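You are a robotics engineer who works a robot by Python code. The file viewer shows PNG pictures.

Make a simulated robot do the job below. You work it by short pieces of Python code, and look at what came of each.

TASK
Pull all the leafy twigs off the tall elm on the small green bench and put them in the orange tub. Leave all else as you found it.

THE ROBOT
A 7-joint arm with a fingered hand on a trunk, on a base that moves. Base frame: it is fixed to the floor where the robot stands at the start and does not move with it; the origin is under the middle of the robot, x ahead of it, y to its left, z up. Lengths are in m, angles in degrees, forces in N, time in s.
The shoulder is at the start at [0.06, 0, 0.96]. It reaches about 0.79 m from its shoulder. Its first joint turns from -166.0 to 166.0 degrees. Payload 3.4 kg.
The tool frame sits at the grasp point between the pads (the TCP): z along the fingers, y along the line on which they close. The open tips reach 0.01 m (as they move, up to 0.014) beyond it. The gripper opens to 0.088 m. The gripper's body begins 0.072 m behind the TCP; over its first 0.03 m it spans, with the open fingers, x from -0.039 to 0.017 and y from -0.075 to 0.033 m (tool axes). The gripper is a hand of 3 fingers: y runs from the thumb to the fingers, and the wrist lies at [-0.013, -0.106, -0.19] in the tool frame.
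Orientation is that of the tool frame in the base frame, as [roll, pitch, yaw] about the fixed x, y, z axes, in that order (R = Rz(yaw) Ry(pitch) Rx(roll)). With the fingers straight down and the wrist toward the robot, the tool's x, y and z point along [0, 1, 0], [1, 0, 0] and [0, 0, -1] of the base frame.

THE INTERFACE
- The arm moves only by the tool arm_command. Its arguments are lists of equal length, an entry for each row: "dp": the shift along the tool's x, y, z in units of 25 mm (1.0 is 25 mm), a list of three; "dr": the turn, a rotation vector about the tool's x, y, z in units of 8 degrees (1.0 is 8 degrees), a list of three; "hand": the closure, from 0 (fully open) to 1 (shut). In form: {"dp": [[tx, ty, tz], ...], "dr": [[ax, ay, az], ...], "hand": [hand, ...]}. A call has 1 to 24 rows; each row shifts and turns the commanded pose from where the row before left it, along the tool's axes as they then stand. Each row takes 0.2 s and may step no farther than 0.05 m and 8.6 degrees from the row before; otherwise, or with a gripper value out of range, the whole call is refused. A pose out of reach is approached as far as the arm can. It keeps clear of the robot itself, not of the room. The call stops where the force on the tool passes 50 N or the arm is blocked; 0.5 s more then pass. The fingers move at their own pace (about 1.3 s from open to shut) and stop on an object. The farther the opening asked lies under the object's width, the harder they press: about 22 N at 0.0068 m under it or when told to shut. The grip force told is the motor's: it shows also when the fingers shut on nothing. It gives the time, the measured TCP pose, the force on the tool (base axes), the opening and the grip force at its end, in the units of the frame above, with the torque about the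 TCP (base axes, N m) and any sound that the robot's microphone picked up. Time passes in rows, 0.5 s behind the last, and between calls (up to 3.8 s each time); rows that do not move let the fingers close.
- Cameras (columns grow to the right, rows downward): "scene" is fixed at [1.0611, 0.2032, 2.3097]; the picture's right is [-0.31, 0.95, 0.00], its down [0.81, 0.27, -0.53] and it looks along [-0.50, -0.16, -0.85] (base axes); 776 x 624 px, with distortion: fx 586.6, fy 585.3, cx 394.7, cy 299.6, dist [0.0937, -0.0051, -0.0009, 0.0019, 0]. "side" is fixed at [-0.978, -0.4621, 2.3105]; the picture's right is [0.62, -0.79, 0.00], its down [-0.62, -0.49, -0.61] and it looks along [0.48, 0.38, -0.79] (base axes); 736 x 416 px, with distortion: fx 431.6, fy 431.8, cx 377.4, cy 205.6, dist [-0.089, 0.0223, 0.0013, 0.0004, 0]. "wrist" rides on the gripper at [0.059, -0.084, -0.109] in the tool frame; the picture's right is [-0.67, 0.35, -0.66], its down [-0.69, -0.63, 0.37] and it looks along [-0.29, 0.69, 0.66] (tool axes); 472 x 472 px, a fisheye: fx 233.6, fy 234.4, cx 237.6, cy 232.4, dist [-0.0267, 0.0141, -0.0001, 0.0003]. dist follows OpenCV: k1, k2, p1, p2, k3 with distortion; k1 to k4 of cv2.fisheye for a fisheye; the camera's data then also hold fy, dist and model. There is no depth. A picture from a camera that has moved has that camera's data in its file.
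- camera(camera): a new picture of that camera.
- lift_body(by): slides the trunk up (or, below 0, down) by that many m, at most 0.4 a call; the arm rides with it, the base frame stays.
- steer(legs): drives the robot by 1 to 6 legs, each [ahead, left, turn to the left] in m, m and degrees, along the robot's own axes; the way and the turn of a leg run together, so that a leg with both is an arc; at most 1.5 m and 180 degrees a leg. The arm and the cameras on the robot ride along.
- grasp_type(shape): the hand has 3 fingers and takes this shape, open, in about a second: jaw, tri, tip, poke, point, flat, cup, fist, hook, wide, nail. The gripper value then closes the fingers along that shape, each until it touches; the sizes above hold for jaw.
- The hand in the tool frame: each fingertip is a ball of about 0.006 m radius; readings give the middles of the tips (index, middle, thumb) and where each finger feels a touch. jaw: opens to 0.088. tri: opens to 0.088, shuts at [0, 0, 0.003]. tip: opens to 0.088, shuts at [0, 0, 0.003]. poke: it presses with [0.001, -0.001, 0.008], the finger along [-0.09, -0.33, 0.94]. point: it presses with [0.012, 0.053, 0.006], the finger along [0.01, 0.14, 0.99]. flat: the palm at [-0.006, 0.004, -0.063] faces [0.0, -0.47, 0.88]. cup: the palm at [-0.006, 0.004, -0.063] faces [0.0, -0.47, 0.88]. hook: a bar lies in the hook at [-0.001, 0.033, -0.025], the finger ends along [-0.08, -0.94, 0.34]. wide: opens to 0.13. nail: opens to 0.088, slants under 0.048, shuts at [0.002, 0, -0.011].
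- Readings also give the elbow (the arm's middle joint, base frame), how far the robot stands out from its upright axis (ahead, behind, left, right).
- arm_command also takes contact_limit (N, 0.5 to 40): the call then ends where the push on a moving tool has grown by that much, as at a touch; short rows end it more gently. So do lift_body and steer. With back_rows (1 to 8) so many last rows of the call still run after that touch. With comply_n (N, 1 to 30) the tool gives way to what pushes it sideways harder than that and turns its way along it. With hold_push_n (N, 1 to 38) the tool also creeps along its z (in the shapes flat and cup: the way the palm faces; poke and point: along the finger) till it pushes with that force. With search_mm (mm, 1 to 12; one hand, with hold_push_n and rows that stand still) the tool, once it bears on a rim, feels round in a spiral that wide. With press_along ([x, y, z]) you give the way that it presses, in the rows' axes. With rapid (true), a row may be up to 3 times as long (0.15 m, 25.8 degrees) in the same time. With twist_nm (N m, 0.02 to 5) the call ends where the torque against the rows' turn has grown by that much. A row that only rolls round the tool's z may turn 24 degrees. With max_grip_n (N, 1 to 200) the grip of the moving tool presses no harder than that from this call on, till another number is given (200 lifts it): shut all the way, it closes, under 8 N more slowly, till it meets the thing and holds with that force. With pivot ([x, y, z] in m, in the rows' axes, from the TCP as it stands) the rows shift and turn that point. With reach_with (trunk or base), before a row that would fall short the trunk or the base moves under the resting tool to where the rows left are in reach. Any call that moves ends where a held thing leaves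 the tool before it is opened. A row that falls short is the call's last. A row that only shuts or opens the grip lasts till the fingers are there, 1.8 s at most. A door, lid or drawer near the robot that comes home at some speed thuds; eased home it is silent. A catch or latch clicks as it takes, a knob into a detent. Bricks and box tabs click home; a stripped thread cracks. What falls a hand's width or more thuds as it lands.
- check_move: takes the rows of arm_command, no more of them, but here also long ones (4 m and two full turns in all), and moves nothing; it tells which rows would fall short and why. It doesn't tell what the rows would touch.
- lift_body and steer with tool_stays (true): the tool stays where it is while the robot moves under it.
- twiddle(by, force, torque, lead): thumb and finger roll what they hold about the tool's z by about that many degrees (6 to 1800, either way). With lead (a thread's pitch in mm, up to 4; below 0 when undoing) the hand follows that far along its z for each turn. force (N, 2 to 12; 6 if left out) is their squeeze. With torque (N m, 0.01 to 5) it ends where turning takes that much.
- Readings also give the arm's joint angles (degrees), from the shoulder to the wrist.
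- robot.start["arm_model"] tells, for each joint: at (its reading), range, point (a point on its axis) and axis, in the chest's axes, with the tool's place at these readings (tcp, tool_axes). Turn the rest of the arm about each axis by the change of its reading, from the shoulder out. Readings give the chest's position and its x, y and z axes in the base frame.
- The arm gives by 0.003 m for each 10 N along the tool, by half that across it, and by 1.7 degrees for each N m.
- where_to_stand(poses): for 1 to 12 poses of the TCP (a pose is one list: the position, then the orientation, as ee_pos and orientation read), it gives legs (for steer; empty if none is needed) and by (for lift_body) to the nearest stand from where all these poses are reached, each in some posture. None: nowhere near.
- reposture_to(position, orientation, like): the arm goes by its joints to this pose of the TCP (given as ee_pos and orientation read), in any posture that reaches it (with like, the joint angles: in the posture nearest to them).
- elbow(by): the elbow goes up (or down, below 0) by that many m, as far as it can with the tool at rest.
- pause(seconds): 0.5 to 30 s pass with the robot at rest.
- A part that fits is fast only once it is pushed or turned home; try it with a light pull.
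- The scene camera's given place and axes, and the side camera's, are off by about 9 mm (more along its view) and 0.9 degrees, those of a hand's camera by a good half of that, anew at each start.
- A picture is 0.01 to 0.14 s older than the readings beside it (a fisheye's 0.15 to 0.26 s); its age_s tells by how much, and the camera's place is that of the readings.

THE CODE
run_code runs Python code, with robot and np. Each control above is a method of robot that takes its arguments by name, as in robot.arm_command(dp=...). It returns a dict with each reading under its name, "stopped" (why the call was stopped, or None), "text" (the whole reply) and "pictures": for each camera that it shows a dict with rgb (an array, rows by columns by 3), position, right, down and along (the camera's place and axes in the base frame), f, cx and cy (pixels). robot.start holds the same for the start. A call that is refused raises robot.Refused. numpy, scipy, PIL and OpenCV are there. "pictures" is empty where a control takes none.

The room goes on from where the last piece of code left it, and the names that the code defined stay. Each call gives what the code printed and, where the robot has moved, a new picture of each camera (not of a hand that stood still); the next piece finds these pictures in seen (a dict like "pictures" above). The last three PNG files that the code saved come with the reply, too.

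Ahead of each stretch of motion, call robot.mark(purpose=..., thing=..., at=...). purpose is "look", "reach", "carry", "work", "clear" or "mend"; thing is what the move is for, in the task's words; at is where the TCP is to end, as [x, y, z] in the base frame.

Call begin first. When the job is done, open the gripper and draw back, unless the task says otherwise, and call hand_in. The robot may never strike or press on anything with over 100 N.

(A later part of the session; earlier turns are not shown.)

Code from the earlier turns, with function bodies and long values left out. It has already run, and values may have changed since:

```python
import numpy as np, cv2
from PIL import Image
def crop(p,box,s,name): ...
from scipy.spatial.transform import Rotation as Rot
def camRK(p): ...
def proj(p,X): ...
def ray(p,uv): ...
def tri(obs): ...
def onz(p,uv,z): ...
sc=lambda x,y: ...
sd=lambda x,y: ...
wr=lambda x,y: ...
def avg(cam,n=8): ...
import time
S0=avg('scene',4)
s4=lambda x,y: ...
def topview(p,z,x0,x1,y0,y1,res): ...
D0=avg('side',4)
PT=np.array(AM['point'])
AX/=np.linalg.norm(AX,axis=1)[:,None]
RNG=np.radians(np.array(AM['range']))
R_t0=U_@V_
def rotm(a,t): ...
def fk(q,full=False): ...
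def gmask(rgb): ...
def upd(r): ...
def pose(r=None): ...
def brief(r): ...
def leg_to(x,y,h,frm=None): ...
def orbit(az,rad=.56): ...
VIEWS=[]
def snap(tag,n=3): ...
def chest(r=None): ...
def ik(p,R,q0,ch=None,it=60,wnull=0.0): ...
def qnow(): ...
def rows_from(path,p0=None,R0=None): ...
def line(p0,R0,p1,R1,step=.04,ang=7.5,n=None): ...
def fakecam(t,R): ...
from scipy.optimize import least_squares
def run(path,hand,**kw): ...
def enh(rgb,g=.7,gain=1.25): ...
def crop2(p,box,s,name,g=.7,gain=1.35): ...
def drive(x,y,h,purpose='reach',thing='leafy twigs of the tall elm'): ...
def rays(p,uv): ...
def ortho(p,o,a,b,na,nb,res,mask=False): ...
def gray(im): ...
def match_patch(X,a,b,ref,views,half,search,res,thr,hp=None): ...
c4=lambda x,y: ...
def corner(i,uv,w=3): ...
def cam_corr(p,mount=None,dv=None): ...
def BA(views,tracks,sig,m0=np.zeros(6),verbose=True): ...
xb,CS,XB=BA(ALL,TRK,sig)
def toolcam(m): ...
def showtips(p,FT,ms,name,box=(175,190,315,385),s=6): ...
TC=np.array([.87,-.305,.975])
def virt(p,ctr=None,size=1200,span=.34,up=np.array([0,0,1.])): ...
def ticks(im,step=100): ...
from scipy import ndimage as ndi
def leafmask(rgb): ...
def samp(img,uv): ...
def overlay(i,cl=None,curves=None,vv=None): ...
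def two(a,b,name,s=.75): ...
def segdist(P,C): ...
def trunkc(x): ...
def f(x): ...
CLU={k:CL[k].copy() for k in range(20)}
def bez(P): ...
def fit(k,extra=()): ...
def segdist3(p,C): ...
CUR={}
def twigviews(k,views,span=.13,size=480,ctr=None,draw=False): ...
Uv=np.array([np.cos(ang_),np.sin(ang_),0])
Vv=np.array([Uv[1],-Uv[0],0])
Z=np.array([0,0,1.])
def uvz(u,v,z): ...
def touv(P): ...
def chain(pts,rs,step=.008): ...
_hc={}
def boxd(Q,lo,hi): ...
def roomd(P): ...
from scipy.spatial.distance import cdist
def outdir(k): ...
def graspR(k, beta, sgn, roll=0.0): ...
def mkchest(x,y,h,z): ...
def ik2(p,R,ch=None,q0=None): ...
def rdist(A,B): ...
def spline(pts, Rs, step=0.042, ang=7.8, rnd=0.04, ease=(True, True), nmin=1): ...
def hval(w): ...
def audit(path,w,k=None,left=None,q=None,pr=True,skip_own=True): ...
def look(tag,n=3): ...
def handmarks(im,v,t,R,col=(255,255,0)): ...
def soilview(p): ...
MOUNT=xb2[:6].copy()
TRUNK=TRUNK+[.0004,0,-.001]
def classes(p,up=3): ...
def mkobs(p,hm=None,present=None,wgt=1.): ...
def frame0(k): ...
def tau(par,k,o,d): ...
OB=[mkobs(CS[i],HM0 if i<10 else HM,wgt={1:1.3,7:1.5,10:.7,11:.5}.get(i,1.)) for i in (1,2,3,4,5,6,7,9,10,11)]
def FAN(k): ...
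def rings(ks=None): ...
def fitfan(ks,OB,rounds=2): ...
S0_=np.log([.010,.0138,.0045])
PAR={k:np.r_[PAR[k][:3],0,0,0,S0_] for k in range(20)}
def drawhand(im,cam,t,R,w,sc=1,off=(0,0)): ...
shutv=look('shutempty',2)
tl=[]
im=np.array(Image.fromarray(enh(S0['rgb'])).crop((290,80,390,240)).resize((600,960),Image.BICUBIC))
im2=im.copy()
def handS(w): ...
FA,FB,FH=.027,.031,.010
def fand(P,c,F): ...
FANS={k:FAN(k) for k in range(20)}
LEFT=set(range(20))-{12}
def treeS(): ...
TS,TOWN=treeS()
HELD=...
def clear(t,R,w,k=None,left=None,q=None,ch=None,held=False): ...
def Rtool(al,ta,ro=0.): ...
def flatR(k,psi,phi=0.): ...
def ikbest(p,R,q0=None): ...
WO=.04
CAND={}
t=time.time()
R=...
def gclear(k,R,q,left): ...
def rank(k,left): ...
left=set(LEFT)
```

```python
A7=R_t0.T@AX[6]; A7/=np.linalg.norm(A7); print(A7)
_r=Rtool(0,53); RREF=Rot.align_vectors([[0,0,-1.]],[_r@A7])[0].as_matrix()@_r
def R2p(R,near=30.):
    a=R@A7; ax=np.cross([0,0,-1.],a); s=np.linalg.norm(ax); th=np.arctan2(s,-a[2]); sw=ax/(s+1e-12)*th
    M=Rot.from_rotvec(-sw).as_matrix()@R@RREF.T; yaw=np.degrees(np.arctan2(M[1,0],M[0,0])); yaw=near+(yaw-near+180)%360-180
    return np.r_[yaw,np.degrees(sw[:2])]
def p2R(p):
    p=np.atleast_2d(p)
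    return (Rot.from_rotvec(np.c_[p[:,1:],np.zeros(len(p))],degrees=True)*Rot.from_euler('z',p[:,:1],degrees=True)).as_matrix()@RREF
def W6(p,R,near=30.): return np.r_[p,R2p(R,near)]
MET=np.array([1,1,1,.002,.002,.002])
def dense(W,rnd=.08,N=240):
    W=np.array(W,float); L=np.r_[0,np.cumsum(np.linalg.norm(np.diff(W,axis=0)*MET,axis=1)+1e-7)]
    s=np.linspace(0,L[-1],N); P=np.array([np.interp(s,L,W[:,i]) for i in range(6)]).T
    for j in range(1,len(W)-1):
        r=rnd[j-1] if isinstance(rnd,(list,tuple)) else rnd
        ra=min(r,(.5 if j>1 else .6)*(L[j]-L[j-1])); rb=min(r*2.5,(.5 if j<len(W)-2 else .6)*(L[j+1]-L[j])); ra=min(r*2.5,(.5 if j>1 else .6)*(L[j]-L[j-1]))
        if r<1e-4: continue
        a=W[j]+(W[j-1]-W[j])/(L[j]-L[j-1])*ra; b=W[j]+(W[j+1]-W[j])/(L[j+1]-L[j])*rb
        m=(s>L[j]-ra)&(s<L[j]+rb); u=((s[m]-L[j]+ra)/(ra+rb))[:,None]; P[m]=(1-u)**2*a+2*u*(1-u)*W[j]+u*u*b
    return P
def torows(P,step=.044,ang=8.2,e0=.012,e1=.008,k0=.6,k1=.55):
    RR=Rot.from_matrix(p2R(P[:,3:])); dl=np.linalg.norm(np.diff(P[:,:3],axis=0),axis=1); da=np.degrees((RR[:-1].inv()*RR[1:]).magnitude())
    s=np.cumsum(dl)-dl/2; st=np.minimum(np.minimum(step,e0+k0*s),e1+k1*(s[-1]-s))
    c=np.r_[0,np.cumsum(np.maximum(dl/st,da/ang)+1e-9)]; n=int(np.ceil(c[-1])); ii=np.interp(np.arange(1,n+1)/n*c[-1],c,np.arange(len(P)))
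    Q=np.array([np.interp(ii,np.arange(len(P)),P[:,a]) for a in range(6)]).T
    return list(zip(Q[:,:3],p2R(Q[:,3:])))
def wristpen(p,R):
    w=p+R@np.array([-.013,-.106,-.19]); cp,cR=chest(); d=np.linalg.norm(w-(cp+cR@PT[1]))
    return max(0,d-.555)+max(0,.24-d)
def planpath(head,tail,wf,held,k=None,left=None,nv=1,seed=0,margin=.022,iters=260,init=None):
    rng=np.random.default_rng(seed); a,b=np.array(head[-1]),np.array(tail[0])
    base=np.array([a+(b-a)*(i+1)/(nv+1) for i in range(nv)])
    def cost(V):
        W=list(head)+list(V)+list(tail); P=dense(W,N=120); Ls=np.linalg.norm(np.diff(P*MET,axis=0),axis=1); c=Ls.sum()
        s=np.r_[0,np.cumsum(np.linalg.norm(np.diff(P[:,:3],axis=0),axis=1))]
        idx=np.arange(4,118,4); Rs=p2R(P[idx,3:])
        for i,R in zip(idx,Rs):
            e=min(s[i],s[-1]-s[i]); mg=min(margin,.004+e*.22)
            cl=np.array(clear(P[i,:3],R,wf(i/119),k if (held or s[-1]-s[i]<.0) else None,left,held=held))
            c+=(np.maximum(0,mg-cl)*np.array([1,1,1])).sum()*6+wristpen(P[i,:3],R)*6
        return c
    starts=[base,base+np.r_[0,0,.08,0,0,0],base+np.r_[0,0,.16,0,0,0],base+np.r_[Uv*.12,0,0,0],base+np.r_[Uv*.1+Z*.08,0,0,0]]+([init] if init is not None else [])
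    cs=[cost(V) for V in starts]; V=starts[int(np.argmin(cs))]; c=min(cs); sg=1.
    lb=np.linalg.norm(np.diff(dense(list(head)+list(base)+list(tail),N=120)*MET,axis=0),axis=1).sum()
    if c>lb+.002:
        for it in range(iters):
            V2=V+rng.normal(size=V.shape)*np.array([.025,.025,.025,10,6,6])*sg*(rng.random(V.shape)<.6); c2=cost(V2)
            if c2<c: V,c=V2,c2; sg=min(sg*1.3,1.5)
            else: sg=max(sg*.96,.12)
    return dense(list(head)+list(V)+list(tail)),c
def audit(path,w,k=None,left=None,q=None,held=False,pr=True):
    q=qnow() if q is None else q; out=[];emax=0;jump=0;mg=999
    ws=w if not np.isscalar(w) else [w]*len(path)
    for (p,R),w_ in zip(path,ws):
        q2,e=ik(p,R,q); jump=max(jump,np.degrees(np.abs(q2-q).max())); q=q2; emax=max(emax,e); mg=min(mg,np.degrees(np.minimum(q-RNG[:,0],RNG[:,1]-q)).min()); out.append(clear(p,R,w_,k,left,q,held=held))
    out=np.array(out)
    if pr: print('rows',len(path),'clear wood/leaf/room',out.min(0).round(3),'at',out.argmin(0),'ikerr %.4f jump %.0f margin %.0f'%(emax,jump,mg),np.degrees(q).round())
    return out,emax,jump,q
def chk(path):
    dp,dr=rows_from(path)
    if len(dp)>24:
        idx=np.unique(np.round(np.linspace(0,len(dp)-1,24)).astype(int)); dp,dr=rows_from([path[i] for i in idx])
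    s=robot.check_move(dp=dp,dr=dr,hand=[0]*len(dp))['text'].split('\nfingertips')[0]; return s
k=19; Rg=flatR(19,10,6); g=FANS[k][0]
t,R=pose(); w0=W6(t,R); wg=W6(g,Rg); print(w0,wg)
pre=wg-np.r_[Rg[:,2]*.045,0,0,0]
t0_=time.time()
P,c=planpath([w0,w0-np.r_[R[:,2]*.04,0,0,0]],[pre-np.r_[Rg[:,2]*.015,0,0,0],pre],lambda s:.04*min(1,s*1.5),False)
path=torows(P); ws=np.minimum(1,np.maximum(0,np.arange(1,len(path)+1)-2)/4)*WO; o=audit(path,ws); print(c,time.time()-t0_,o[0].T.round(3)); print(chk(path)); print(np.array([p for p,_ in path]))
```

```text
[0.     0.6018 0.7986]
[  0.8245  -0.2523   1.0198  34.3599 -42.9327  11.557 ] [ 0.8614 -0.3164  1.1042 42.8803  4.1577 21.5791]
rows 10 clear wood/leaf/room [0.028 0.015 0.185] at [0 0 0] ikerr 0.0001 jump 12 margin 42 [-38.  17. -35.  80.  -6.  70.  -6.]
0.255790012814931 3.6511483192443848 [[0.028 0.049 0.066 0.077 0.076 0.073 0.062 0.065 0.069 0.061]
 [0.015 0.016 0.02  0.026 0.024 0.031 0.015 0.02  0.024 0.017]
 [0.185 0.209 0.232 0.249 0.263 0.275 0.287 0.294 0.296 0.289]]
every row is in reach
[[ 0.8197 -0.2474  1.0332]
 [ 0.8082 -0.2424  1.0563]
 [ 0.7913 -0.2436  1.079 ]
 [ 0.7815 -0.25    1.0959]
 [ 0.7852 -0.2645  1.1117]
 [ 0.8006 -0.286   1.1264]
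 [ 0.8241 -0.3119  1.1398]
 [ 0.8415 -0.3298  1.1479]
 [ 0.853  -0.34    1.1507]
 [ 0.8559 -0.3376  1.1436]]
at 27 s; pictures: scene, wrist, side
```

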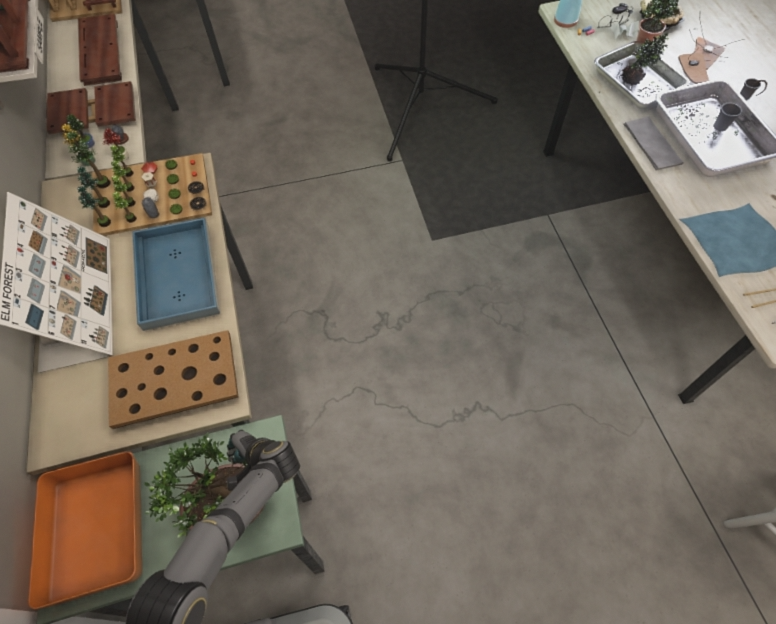

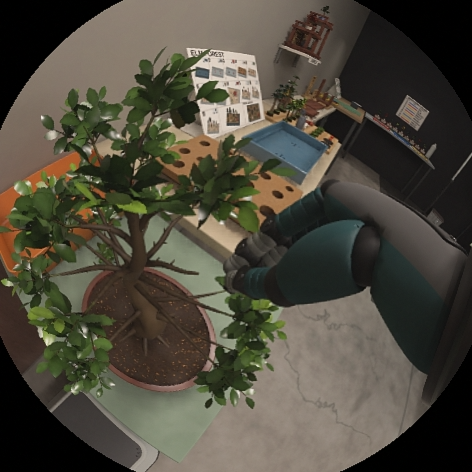

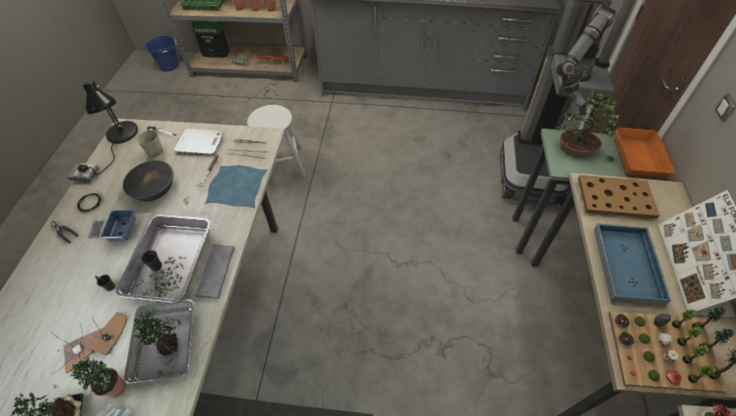

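```python
P,c=planpath([w0,w0-np.r_[R[:,2]*.04,0,0,0]],[pre-np.r_[Rg[:,2]*.025,0,0,0],pre],lambda s:.04*min(1,s*1.5),False,margin=.034,iters=400)
path=torows(P,step=.035); ws=np.minimum(1,np.maximum(0,np.arange(1,len(path)+1)-2)/4)*WO; o=audit(path,ws); print(o[0].T.round(3)[1])
robot.mark(purpose='reach',thing='leafy twig',at=g.tolist())
r=run(path,[hval(w) for w in ws]); brief(r); print(pose()[0]-pre[:3],rdist(pose()[1],Rg),r['fingertips'],r.get('heard'))
def fanring(k,a=FA-.005,b=FB-.004):
    c,F=FANS[k]; th=np.linspace(0,2*np.pi,30)[:,None]; return c+np.cos(th)*a*F[:,0]+np.sin(th)*b*F[:,1]
def show(c,k,g=None,Rg=None,size=640,span=.13):
    v=virt(c,FANS[k][0],size,span); im=enh(v['rgb'],.62,1.35).copy()
    cv2.polylines(im,[proj(v,fanring(k)).astype(np.int32)],False,(0,255,255),1,cv2.LINE_AA)
    for u in proj(v,CUR[k][::3]): cv2.circle(im,(int(u[0]),int(u[1])),1,(255,0,255),-1)
    if g is not None: handmarks(im,v,g,Rg)
    cv2.putText(im,f"{k} {c.get('tag')}",(4,18),0,.6,(255,255,0),2)
    return im
c=look('pre19',2); Image.fromarray(np.hstack([show(c,19,g,Rg),show(CS[3],19,g,Rg)])).save('a.png')
```

```text
rows 10 clear wood/leaf/room [0.028 0.015 0.186] at [0 0 0] ikerr 0.0001 jump 12 margin 42 [-39.  18. -37.  80.  -6.  70.  -6.]
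[0.015 0.016 0.022 0.03  0.031 0.031 0.023 0.028 0.025 0.017]
{'stopped': None, 't': 30.5, 'ee_pos': [0.8564, -0.34, 1.1443], 'orientation': [-156.8, 17.6, -49.5], 'wrist_force': [0.1, -0.1, 0.0], 'grip_width': 0.0389, 'grasp_force': 0.0, 'joint angles': [-40.3, 18.2, -38.6, 80.0, -4.7, 69.8, -6.6], 'robot x, y, heading': [1.2748, -0.0679, -149.9], 'chest position': [1.2743, -0.0676, 1.1033]}
[ 0.0005 -0.0024  0.0007] 0.4142046210638501 [[0.0051, 0.0254, 0.0026], [-0.0097, 0.0267, 0.0027], [0.0002, -0.026, 0.0015]] None
at 30 s; pictures: scene, wrist, side, a.png
```

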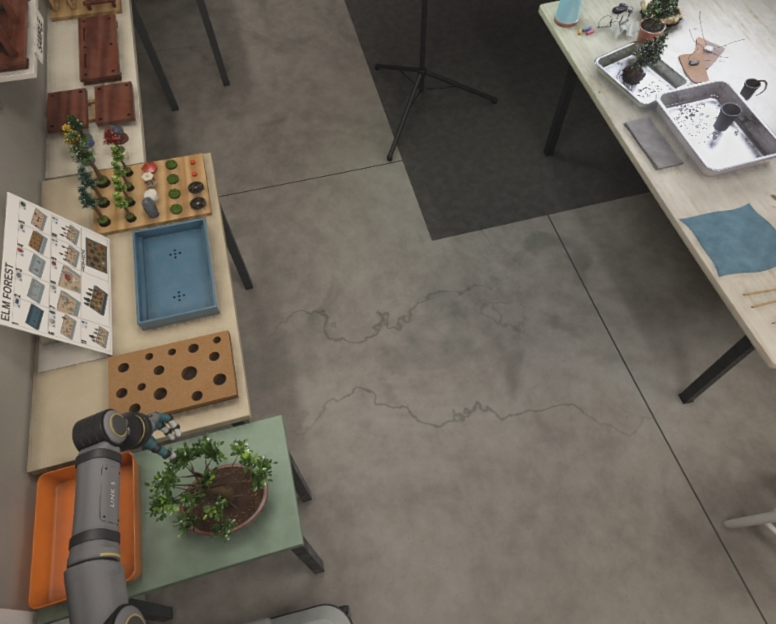

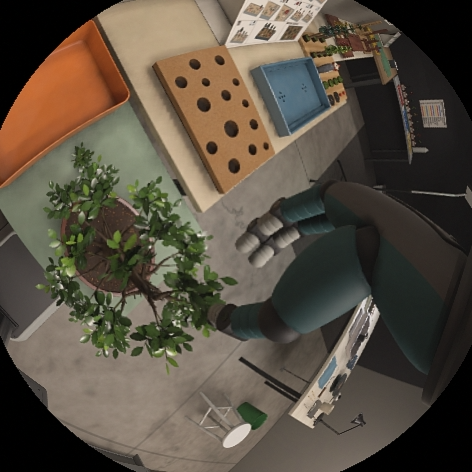

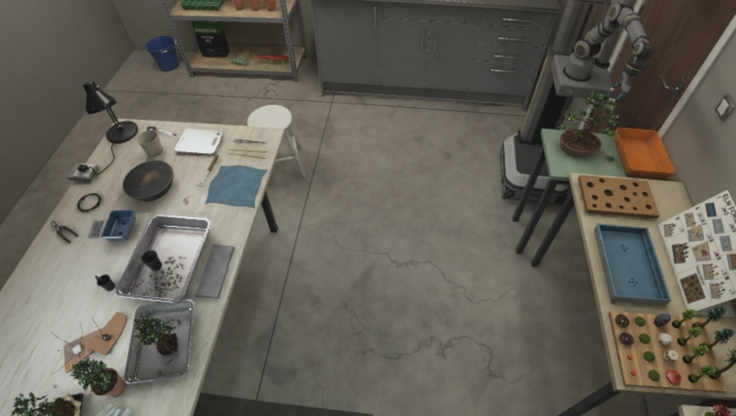

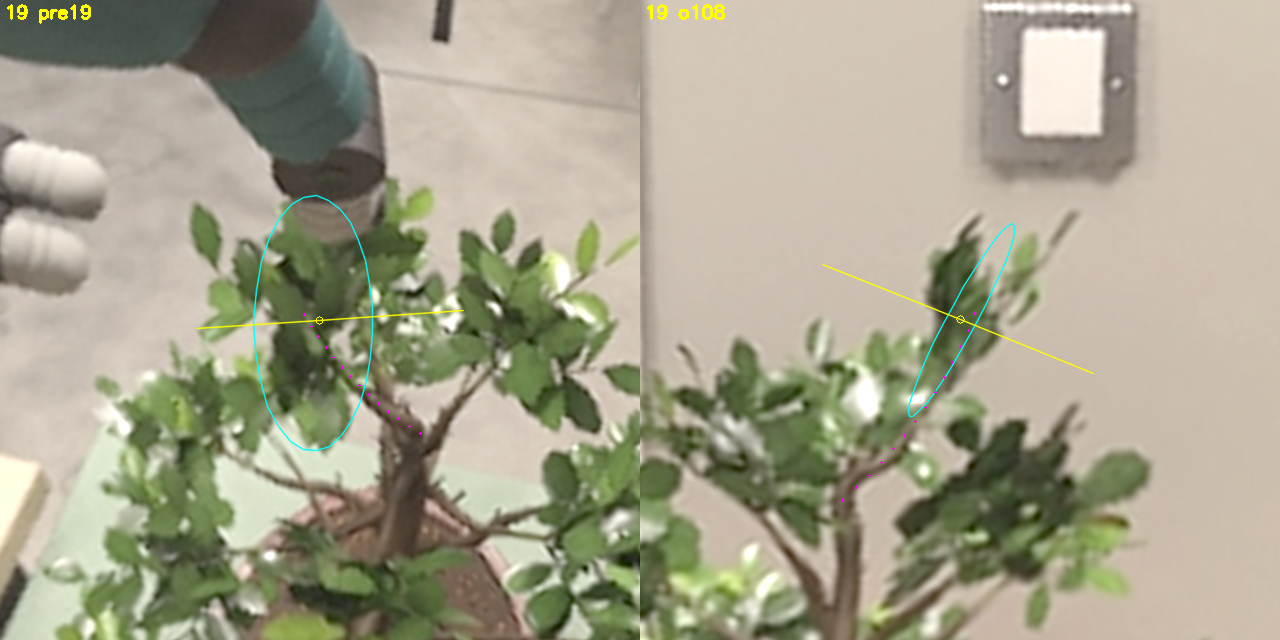

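```python
def goin(g,Rg,w=WO,lim=2.5):
    t,R=pose(); path=line(t,R,g,Rg,step=.012)
    r=run(path,hval(w),contact_limit=lim)
    print('in:',r['stopped'],'err mm',((pose()[0]-g)@Rg*1000).round(1),'w',r['grip_width'],'F',r['wrist_force'],extra(r)); return r
STD={'stopped','text','t','ee_pos','orientation','wrist_force','torque','grip_width','grasp_force','shape','fingertips','joint angles','elbow','trunk travel left (down, up)','robot x, y, heading','stands out','chest position','chest axes','pictures',"joints allow a turn about the tool's z of",'mean force'}
def extra(r): return {k:v for k,v in r.items() if k not in STD}
def shut(n=7):
    r=upd(robot.arm_command(dp=[[0,0,0]],dr=[[0,0,0]],hand=[1.],max_grip_n=n))
    print('shut: t',r['t'],'w',r['grip_width'],'grip',r['grasp_force'],'F',r.get('mean force'),r['fingertips'],extra(r),r['stopped']); return r
r=goin(g,Rg)
c=look('at19',1); a=show(c,19,*pose())
if not r['stopped'] and 'heard' not in r:
    robot.mark(purpose='work',thing='leafy twig',at=g.tolist())
    r=shut(); print(r['text'][-200:])
    c=look('shut19',1); a=np.hstack([a,show(c,19)])
Image.fromarray(a).save('a.png')
```

```text
in: None err mm [-2.2 -1.9  0.7] w 0.0389 F [-0.2, -0.5, -0.2] {}
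shut: t 36.0 w 0.0 grip 6.8 F [-0.04, -0.02, -0.12] [[0.0048, 0.0036, 0.0039], [-0.0098, 0.0034, 0.0032], [-0.0002, -0.0045, 0.0028]] {'heard': 'pop, pop, thud, thud'} None
nds out: [0.542, 0.263, 0.276, 0.271]
chest position: [1.2743, -0.0675, 1.1033]
chest axes: [[-0.8632, -0.5049, 0.0003], [0.5049, -0.8632, -0.0007], [0.0006, -0.0004, 1.0]]
heard: pop, pop, thud, thud
at 37 s; pictures: scene, wrist, side, a.png
```

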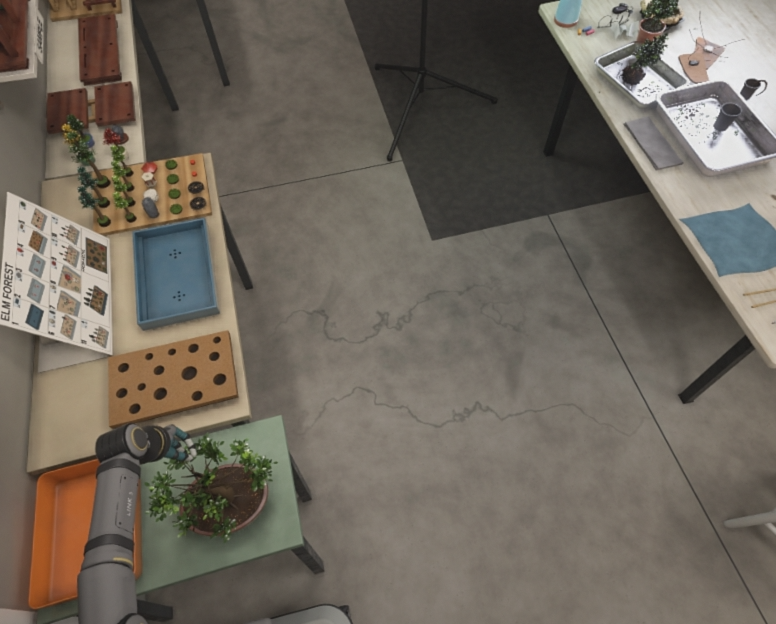

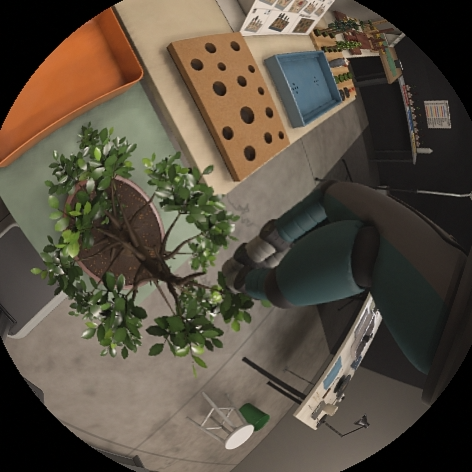

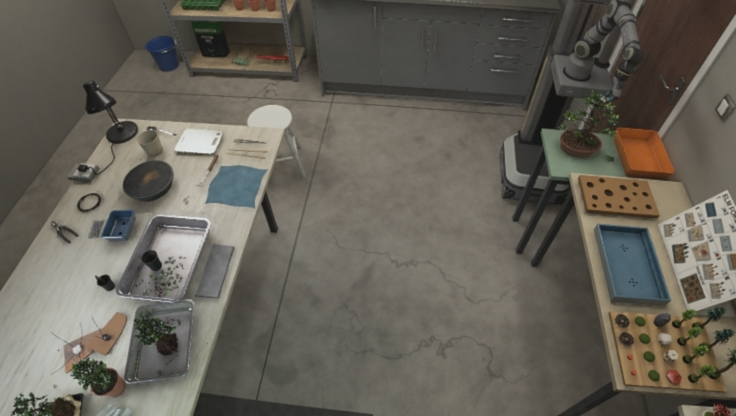

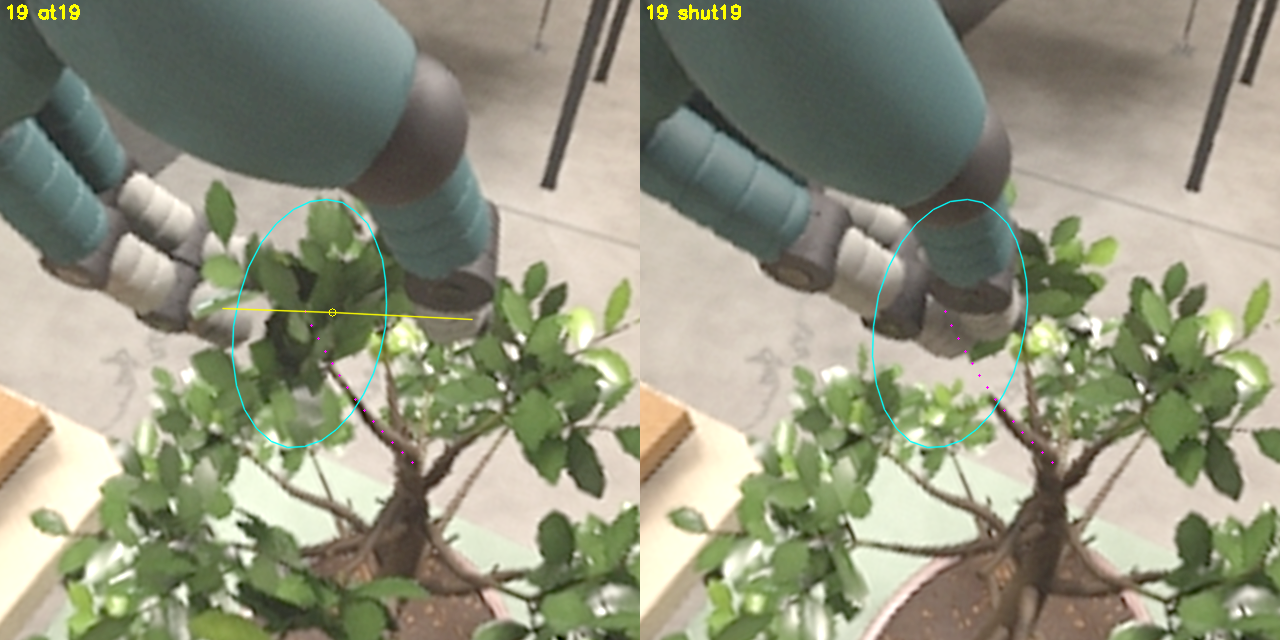

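```python
LEFT-={19,16}
def fixed(cam,n=3):
    p=avg(cam,n); q=dict(CS[7 if cam=='scene' else 8]); q['rgb']=p['rgb']; q['tag']=cam; return q
s_=fixed('scene'); d_=fixed('side')
a=np.array(Image.fromarray(enh(d_['rgb'])).crop((490,80,690,280)).resize((900,900),Image.BICUBIC))
b=np.array(Image.fromarray(enh(s_['rgb'])).crop((110,400,335,625)).resize((900,900),Image.BICUBIC))
Image.fromarray(np.hstack([a,b])).save('a.png')
ims=[ortho(c,uvz(-.03,-.03,.768),Vv,Uv,500,420,.001) for c in (CS[-3],CS[-2],CS[-1])]
Image.fromarray(enh(np.hstack(ims))).save('b.png')
```

```text
at 41 s; pictures: a.png, b.png
```

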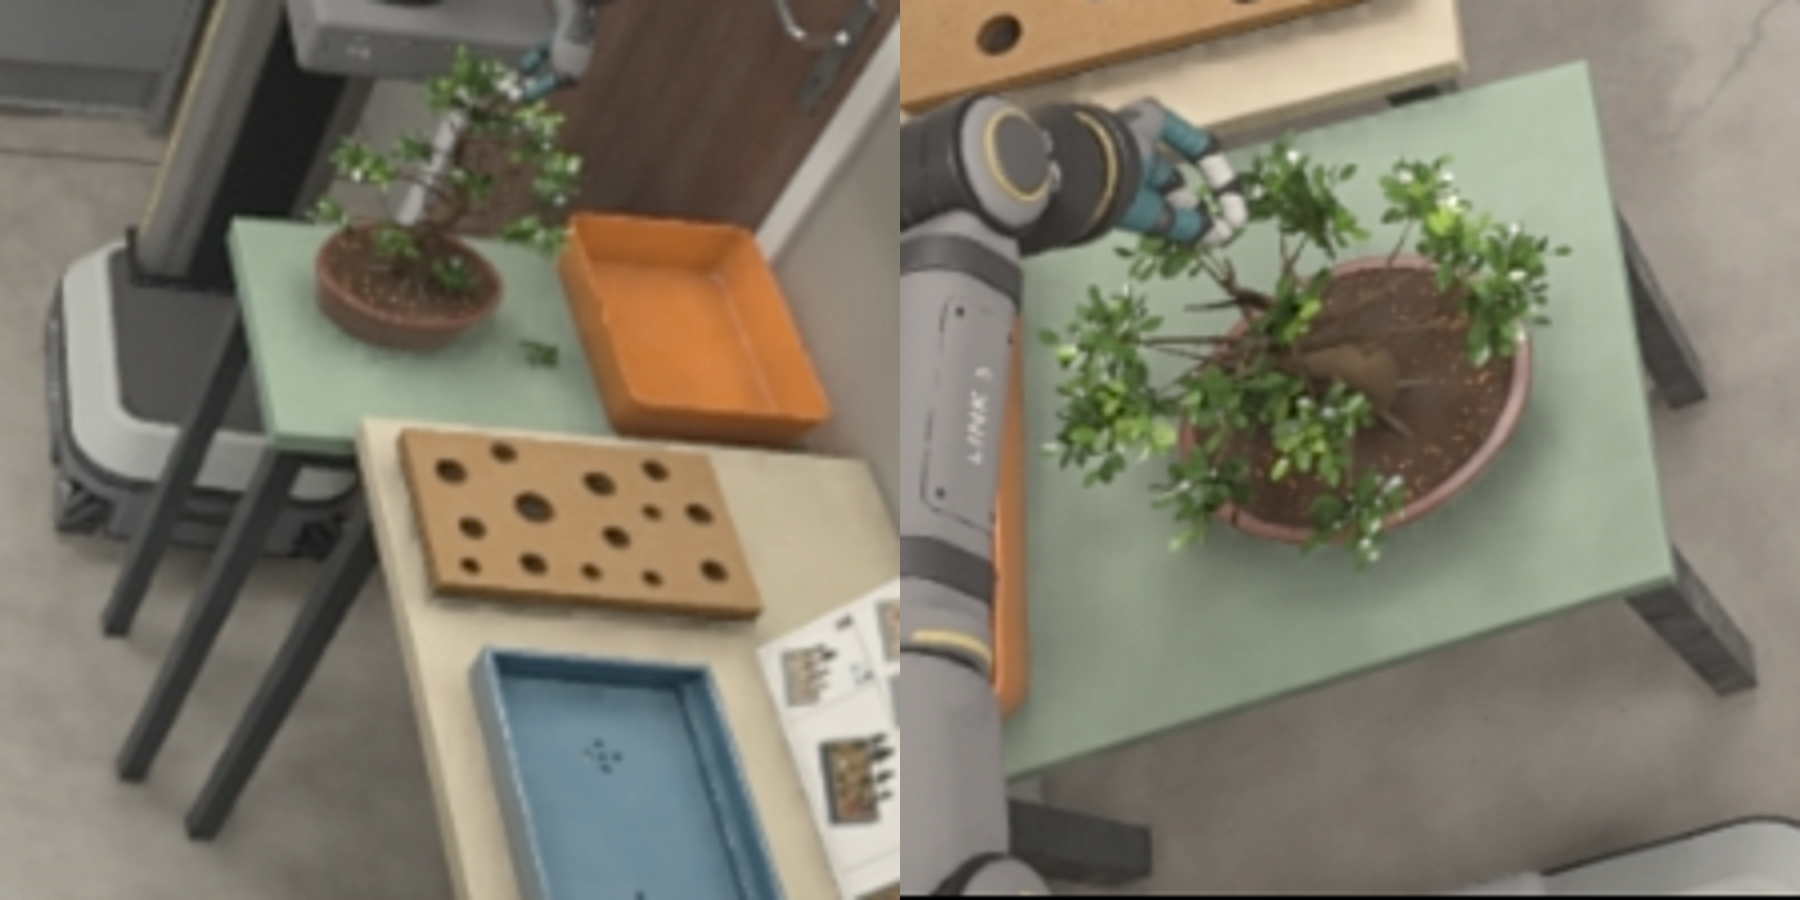

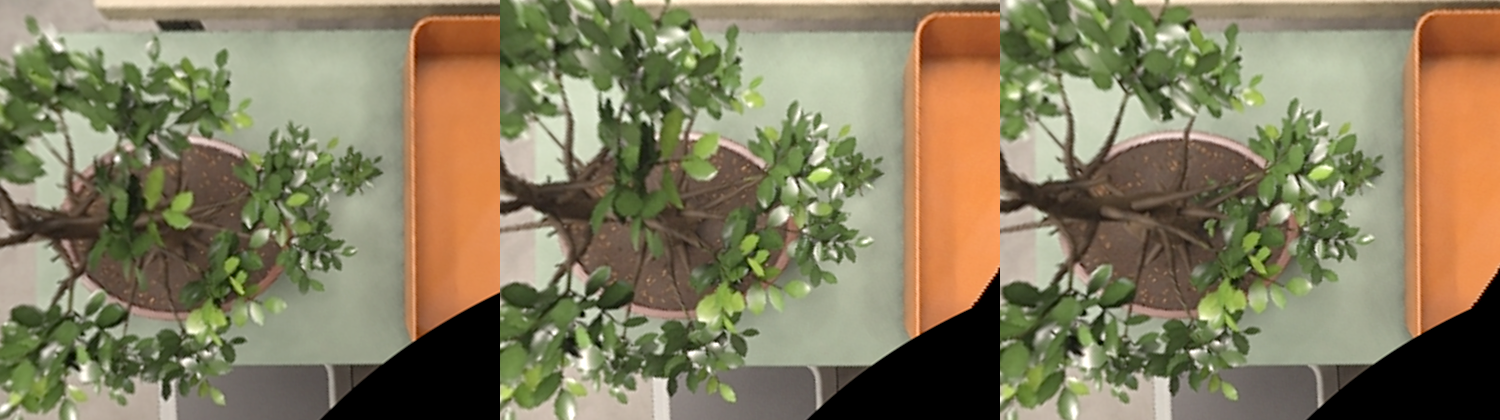

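```python
c=look('after19',3)
def tile(p,ctr,span,size=450): return enh(virt(p,ctr,size,span)['rgb'],.62,1.35)
ctr=uvz(.195,.18,.84)
row1=[tile(CS[8],ctr,.24),tile(d_,ctr,.24),tile(CS[7],ctr,.24),tile(s_,ctr,.24)]
at19=[c_ for c_ in CS if c_.get('tag')=='at19'][0]
Image.fromarray(np.vstack([np.hstack(row1),np.hstack([tile(at19,ctr,.24),tile(c,ctr,.24),tile(CS[-4],uvz(.14,.32,.765),.09),tile(CS[-4],FANS[16][0],.1)])])).save('a.png')
```

```text
at 44 s; pictures: a.png
```

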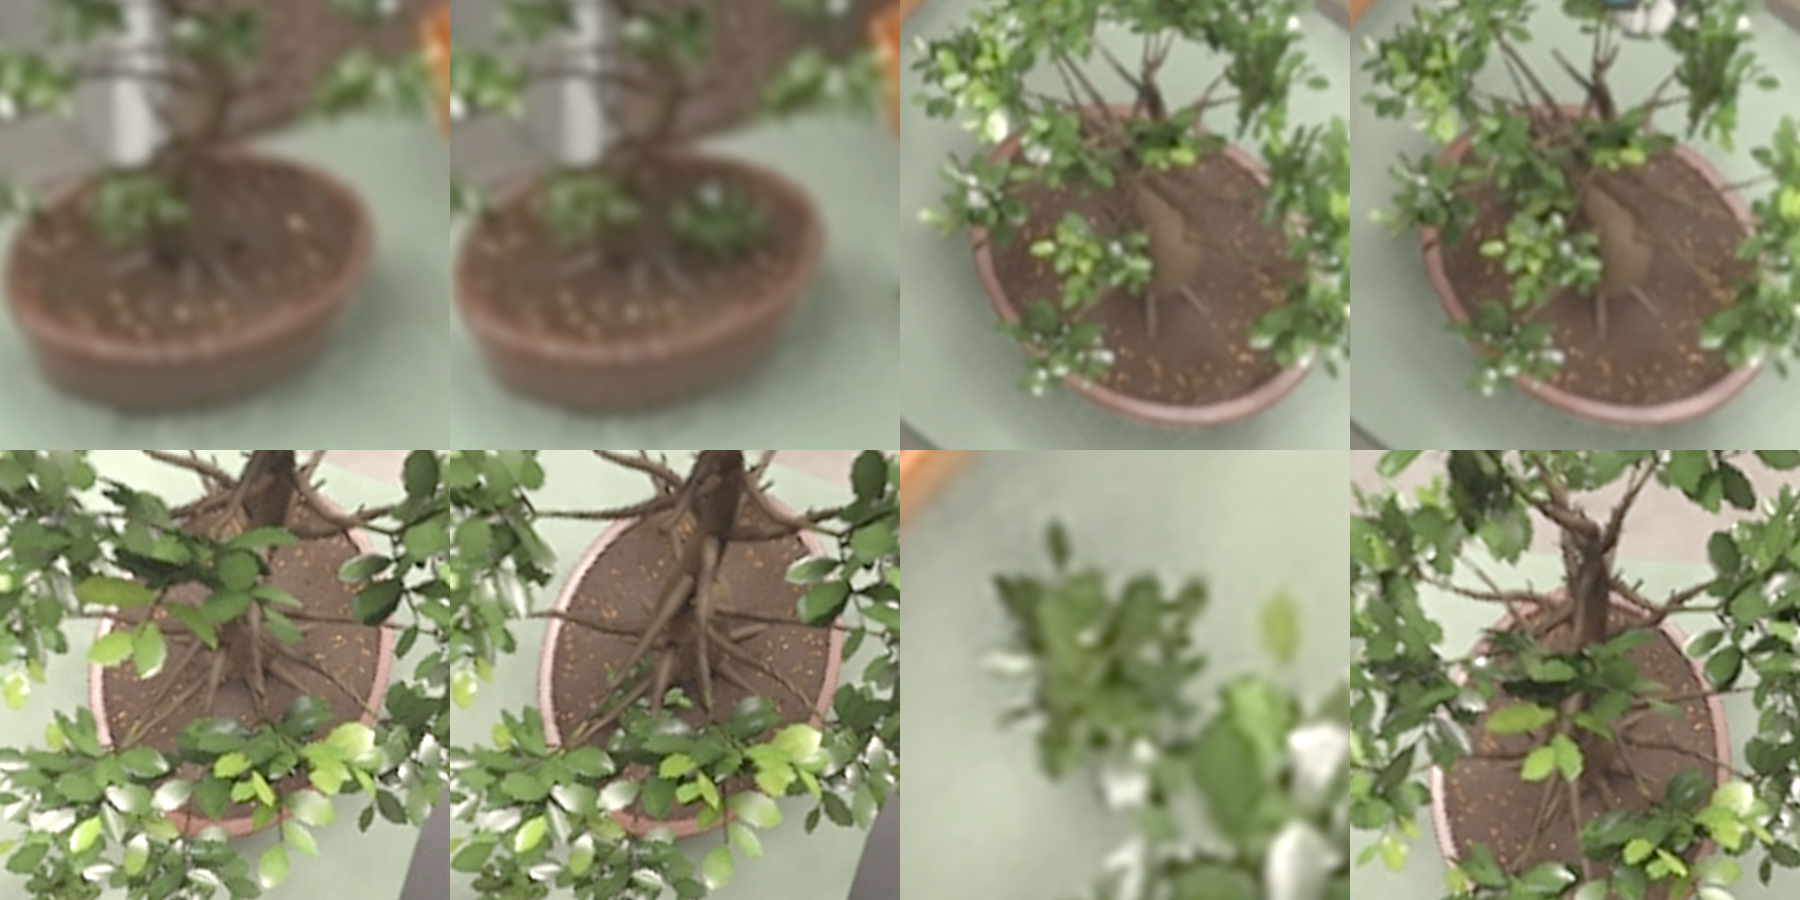

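```python
def newgreen(p,p0):
    def gi(a):
        a=cv2.GaussianBlur(a.astype(np.float32),(0,0),1.2); return (2*a[...,1]-a[...,0]-a[...,2])/(a.sum(2)/3+25)
    d=gi(p['rgb'])-gi(p0['rgb']); lab,n=ndi.label(d>.07); out=[]
    for i in range(1,n+1):
        yy,xx=np.nonzero(lab==i)
        if len(yy)>=8 and gi(p['rgb'])[yy,xx].max()>.15: out.append((round(xx.mean(),1),round(yy.mean(),1),len(yy),round(float(d[yy,xx].max()),2)))
    return out
print('side',newgreen(d_,D0)); print('scene',newgreen(s_,S0))
print(onz(d_,(610,158.5),.768),touv(onz(d_,(610,158.5),.768)))
for q in newgreen(d_,D0): print(q,touv(onz(d_,q[:2],.835)))
for q in newgreen(s_,S0): print(q,touv(onz(s_,q[:2],.835)))
ims=[ortho(p,uvz(.1,.08,.835),Vv,Uv,450,450,.0004) for p in (CS[7],s_,d_,c)]
Image.fromarray(enh(np.hstack(ims),.55,1.5)).save('a.png')
```

```text
side [(np.float64(625.4), np.float64(67.2), 954, 0.22), (np.float64(592.2), np.float64(94.2), 60, 0.13), (np.float64(564.2), np.float64(114.1), 10, 0.08), (np.float64(560.2), np.float64(125.5), 10, 0.09), (np.float64(547.2), np.float64(127.8), 8, 0.09), (np.float64(590.1), np.float64(140.5), 96, 0.42), (np.float64(610.4), np.float64(158.4), 21, 0.13)]
scene [(np.float64(180.6), np.float64(433.8), 76, 0.17), (np.float64(244.2), np.float64(452.8), 21, 0.14), (np.float64(160.2), np.float64(479.2), 11, 0.21), (np.float64(205.1), np.float64(501.1), 230, 0.56), (np.float64(187.4), np.float64(503.6), 46, 0.27), (np.float64(175.6), np.float64(507.9), 50, 0.29), (np.float64(184.9), np.float64(522.2), 39, 0.2)]
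[ 0.9224 -0.4665  0.768 ] [0.1462 0.3221 0.768 ]
(np.float64(625.4), np.float64(67.2), 954, 0.22) [0.8763 0.5722 0.835 ]
(np.float64(592.2), np.float64(94.2), 60, 0.13) [0.5788 0.3009 0.835 ]
(np.float64(564.2), np.float64(114.1), 10, 0.08) [0.3852 0.1074 0.835 ]
(np.float64(560.2), np.float64(125.5), 10, 0.09) [0.2908 0.0694 0.835 ]
(np.float64(547.2), np.float64(127.8), 8, 0.09) [ 0.265  -0.0021  0.835 ]
(np.float64(590.1), np.float64(140.5), 96, 0.42) [0.1943 0.2044 0.835 ]
(np.float64(610.4), np.float64(158.4), 21, 0.13) [0.0776 0.2794 0.835 ]
(np.float64(180.6), np.float64(433.8), 76, 0.17) [0.0116 0.2471 0.835 ]
(np.float64(244.2), np.float64(452.8), 21, 0.14) [0.1056 0.0985 0.835 ]
(np.float64(160.2), np.float64(479.2), 11, 0.21) [0.113  0.3025 0.835 ]
(np.float64(205.1), np.float64(501.1), 230, 0.56) [0.1958 0.2031 0.835 ]
(np.float64(187.4), np.float64(503.6), 46, 0.27) [0.1896 0.2439 0.835 ]
(np.float64(175.6), np.float64(507.9), 50, 0.29) [0.1916 0.2713 0.835 ]
(np.float64(184.9), np.float64(522.2), 39, 0.2) [0.2303 0.2526 0.835 ]
at 44 s; pictures: a.png
```

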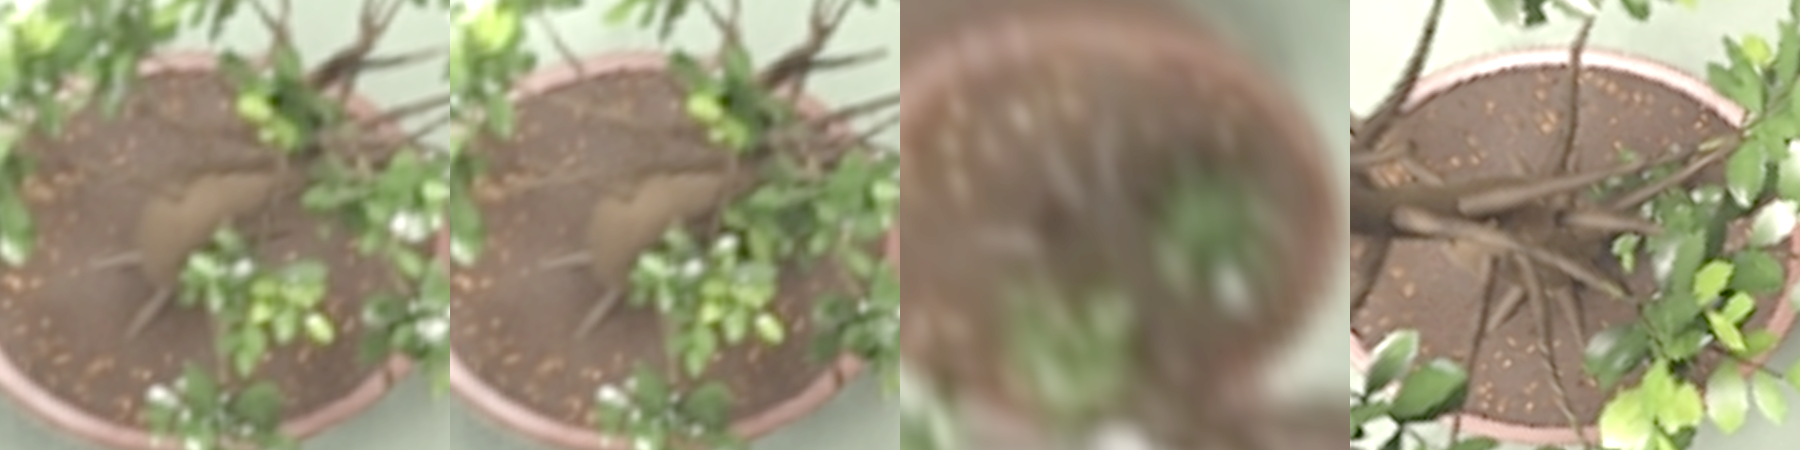

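```python
def byt(t): return [c_ for c_ in CS if c_.get('tag')==t][-1]
def anag(p,q,box,s):
    g=lambda p:cv2.resize(cv2.cvtColor(enh(p['rgb']),cv2.COLOR_RGB2GRAY)[box[1]:box[3],box[0]:box[2]],None,fx=s,fy=s,interpolation=cv2.INTER_CUBIC)
    a,b=g(p),g(q); return np.dstack([a,b,b])
Image.fromarray(np.hstack([anag(byt('at12'),byt('shutempty'),(20,40,290,340),3),anag(byt('at19'),byt('after19'),(30,100,300,400),3)])).save('a.png')
crop2(byt('at19'),(175,220,295,340),8,'b.png',.55,1.5)
t,R=byt('at12')['tool']; H,nf=handS(.056); P=H[:,:3]@R.T+t
for j in (12,17,7,11): d=fand(P,*FANS[j])-H[:,3]; print(j,d.min().round(4),H[d.argmin()])
t,R=byt('at19')['tool']
for j in (19,16,18,17,14): print(j,((FANS[j][0]-t)@R*1000).round(1),(FANS[j][1].T@R).round(2)[2])
```

```text
12 -0.0036 [0.005 0.034 0.003 0.006]
17 0.0126 [ 0.005  -0.0177 -0.06    0.013 ]
7 0.0158 [-0.009  0.034  0.003  0.006]
11 0.0138 [0.005 0.034 0.003 0.006]
19 [ 2.2  1.9 -0.7] [ 0.   -0.99 -0.11]
16 [53.1 -8.3 13.1] [-0.75 -0.37 -0.55]
18 [-14.9 -32.3  41.9] [ 0.    0.19 -0.98]
17 [-34.5  13.   39.6] [ 0.15 -0.54 -0.83]
14 [45.4 44.2 26.8] [-0.43 -0.66 -0.62]
at 44 s; pictures: a.png, b.png
```

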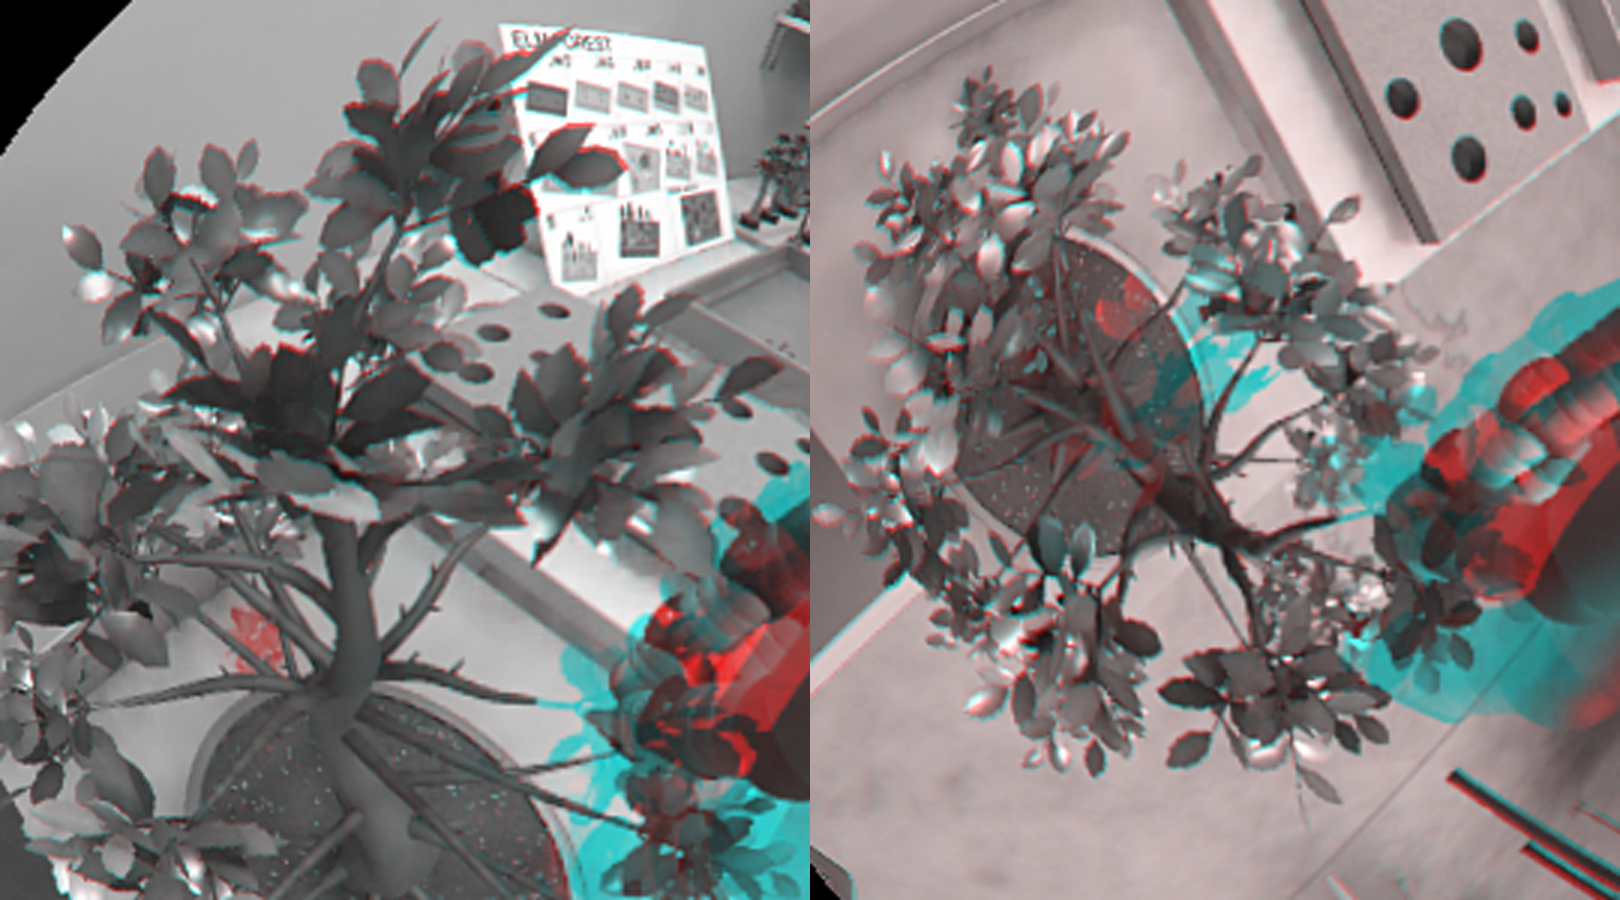

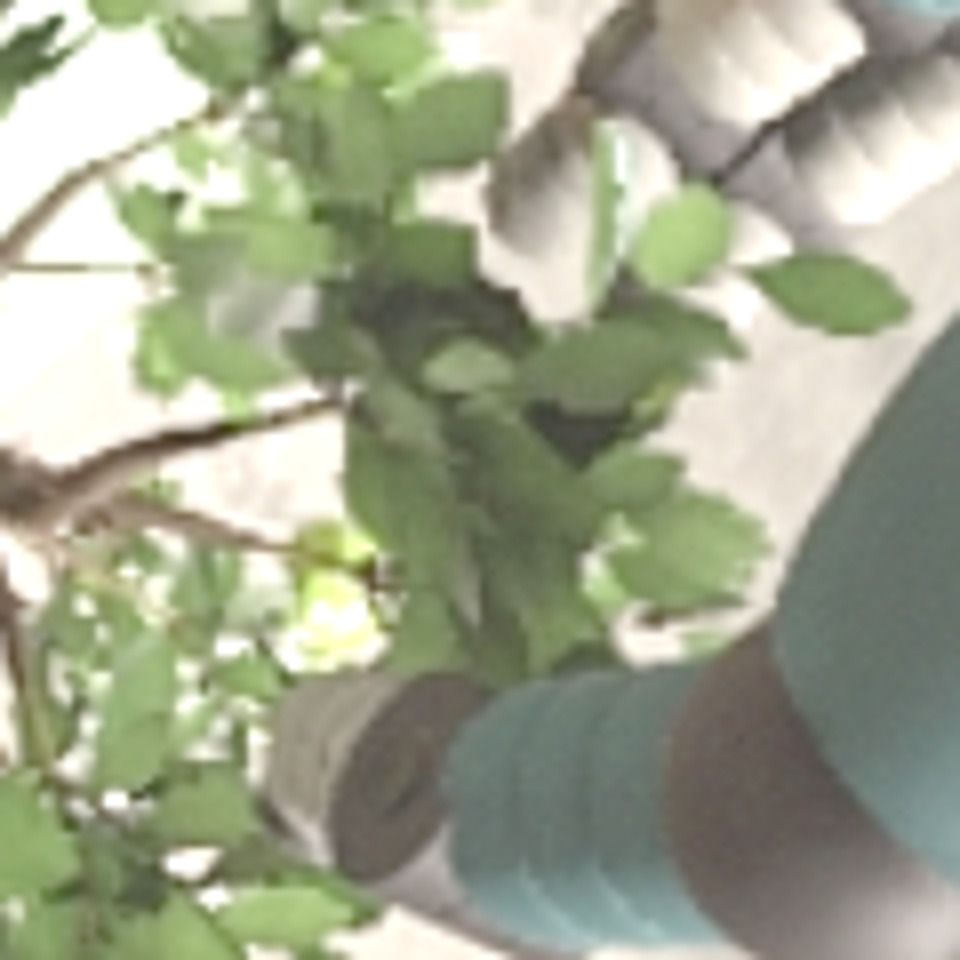

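```python
def handmask(w):
    m=np.zeros((472,472),np.uint8); cv2.circle(m,(237,232),255,255,-1); cam=toolcam(MOUNT); H,nf=handS(w)
    for h in H[:nf]:
        u=proj(cam,h[:3])[0]; cv2.circle(m,(int(u[0]),int(u[1])),int(h[3]*240/np.linalg.norm(h[:3]-cam['position']))+5,0,-1)
    cv2.fillPoly(m,[np.array([(325,174),(365,182),(425,205),(472,238),(472,420),(420,412),(395,350),(368,302),(335,325),(280,300),(290,240)],np.int32)],0)
    return m
A20=set(range(20))
OB+=[mkobs(byt('pre19'),handmask(.04),A20-{12},.6),mkobs(byt('after19'),handmask(0),A20-{12,16,19},.5)]
def addobs(c,w,wgt=.6): OB.append(mkobs(c,handmask(w),set(LEFT),wgt))
fitfan(sorted(LEFT),OB,1)
def rep(ks):
    for k in ks:
        c,F=FAN(k); print(k,c,'moved mm',((c-FANS[k][0])@F*1000).round(1),'off',((c-CUR[k][-1])@frame0(k)*1000).round(1),'rot',np.degrees(PAR[k][3:6]).round())
        FANS[k]=(c.copy(),frame0(k)@Rot.from_rotvec(PAR[k][3:6]*.7).as_matrix())
rep((1,4,6,9,13,14))
vs=[CS[2],CS[3],CS[6],byt('pre19')]
Image.fromarray(np.vstack([np.hstack([show(c,k,size=420,span=.12) for c in vs]) for k in (6,1)])).save('a.png')
```

```text
1 [ 0.9037 -0.4227  0.9206] moved mm [ 5.   3.7 -3.6] off [ 8.3  1.4 -2. ] rot [-4.  3. -4.]
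4 [ 0.954  -0.3897  0.947 ] moved mm [ 1.3  0.9 -0.7] off [ 3.  -2.  -2.8] rot [ 0. 11.  2.]
6 [ 0.845  -0.3837  0.9681] moved mm [ 2.   2.1 -2. ] off [ 4.8  6.4 -0.9] rot [-3.  6.  3.]
9 [ 0.9163 -0.3887  1.0028] moved mm [-0.2 -1.1  0.2] off [ 0.2  1.4 -0.1] rot [ 0.  5. -0.]
13 [ 0.9441 -0.345   1.0216] moved mm [ 0.4 -1.9 -0.9] off [-0.6  1.7  3.2] rot [-5.  4. -3.]
14 [ 0.8591 -0.3586  1.0504] moved mm [ 1.7  1.1 -1.6] off [ 2.9 -1.1  5.3] rot [ 0. -6. -6.]
at 44 s; pictures: a.png
```

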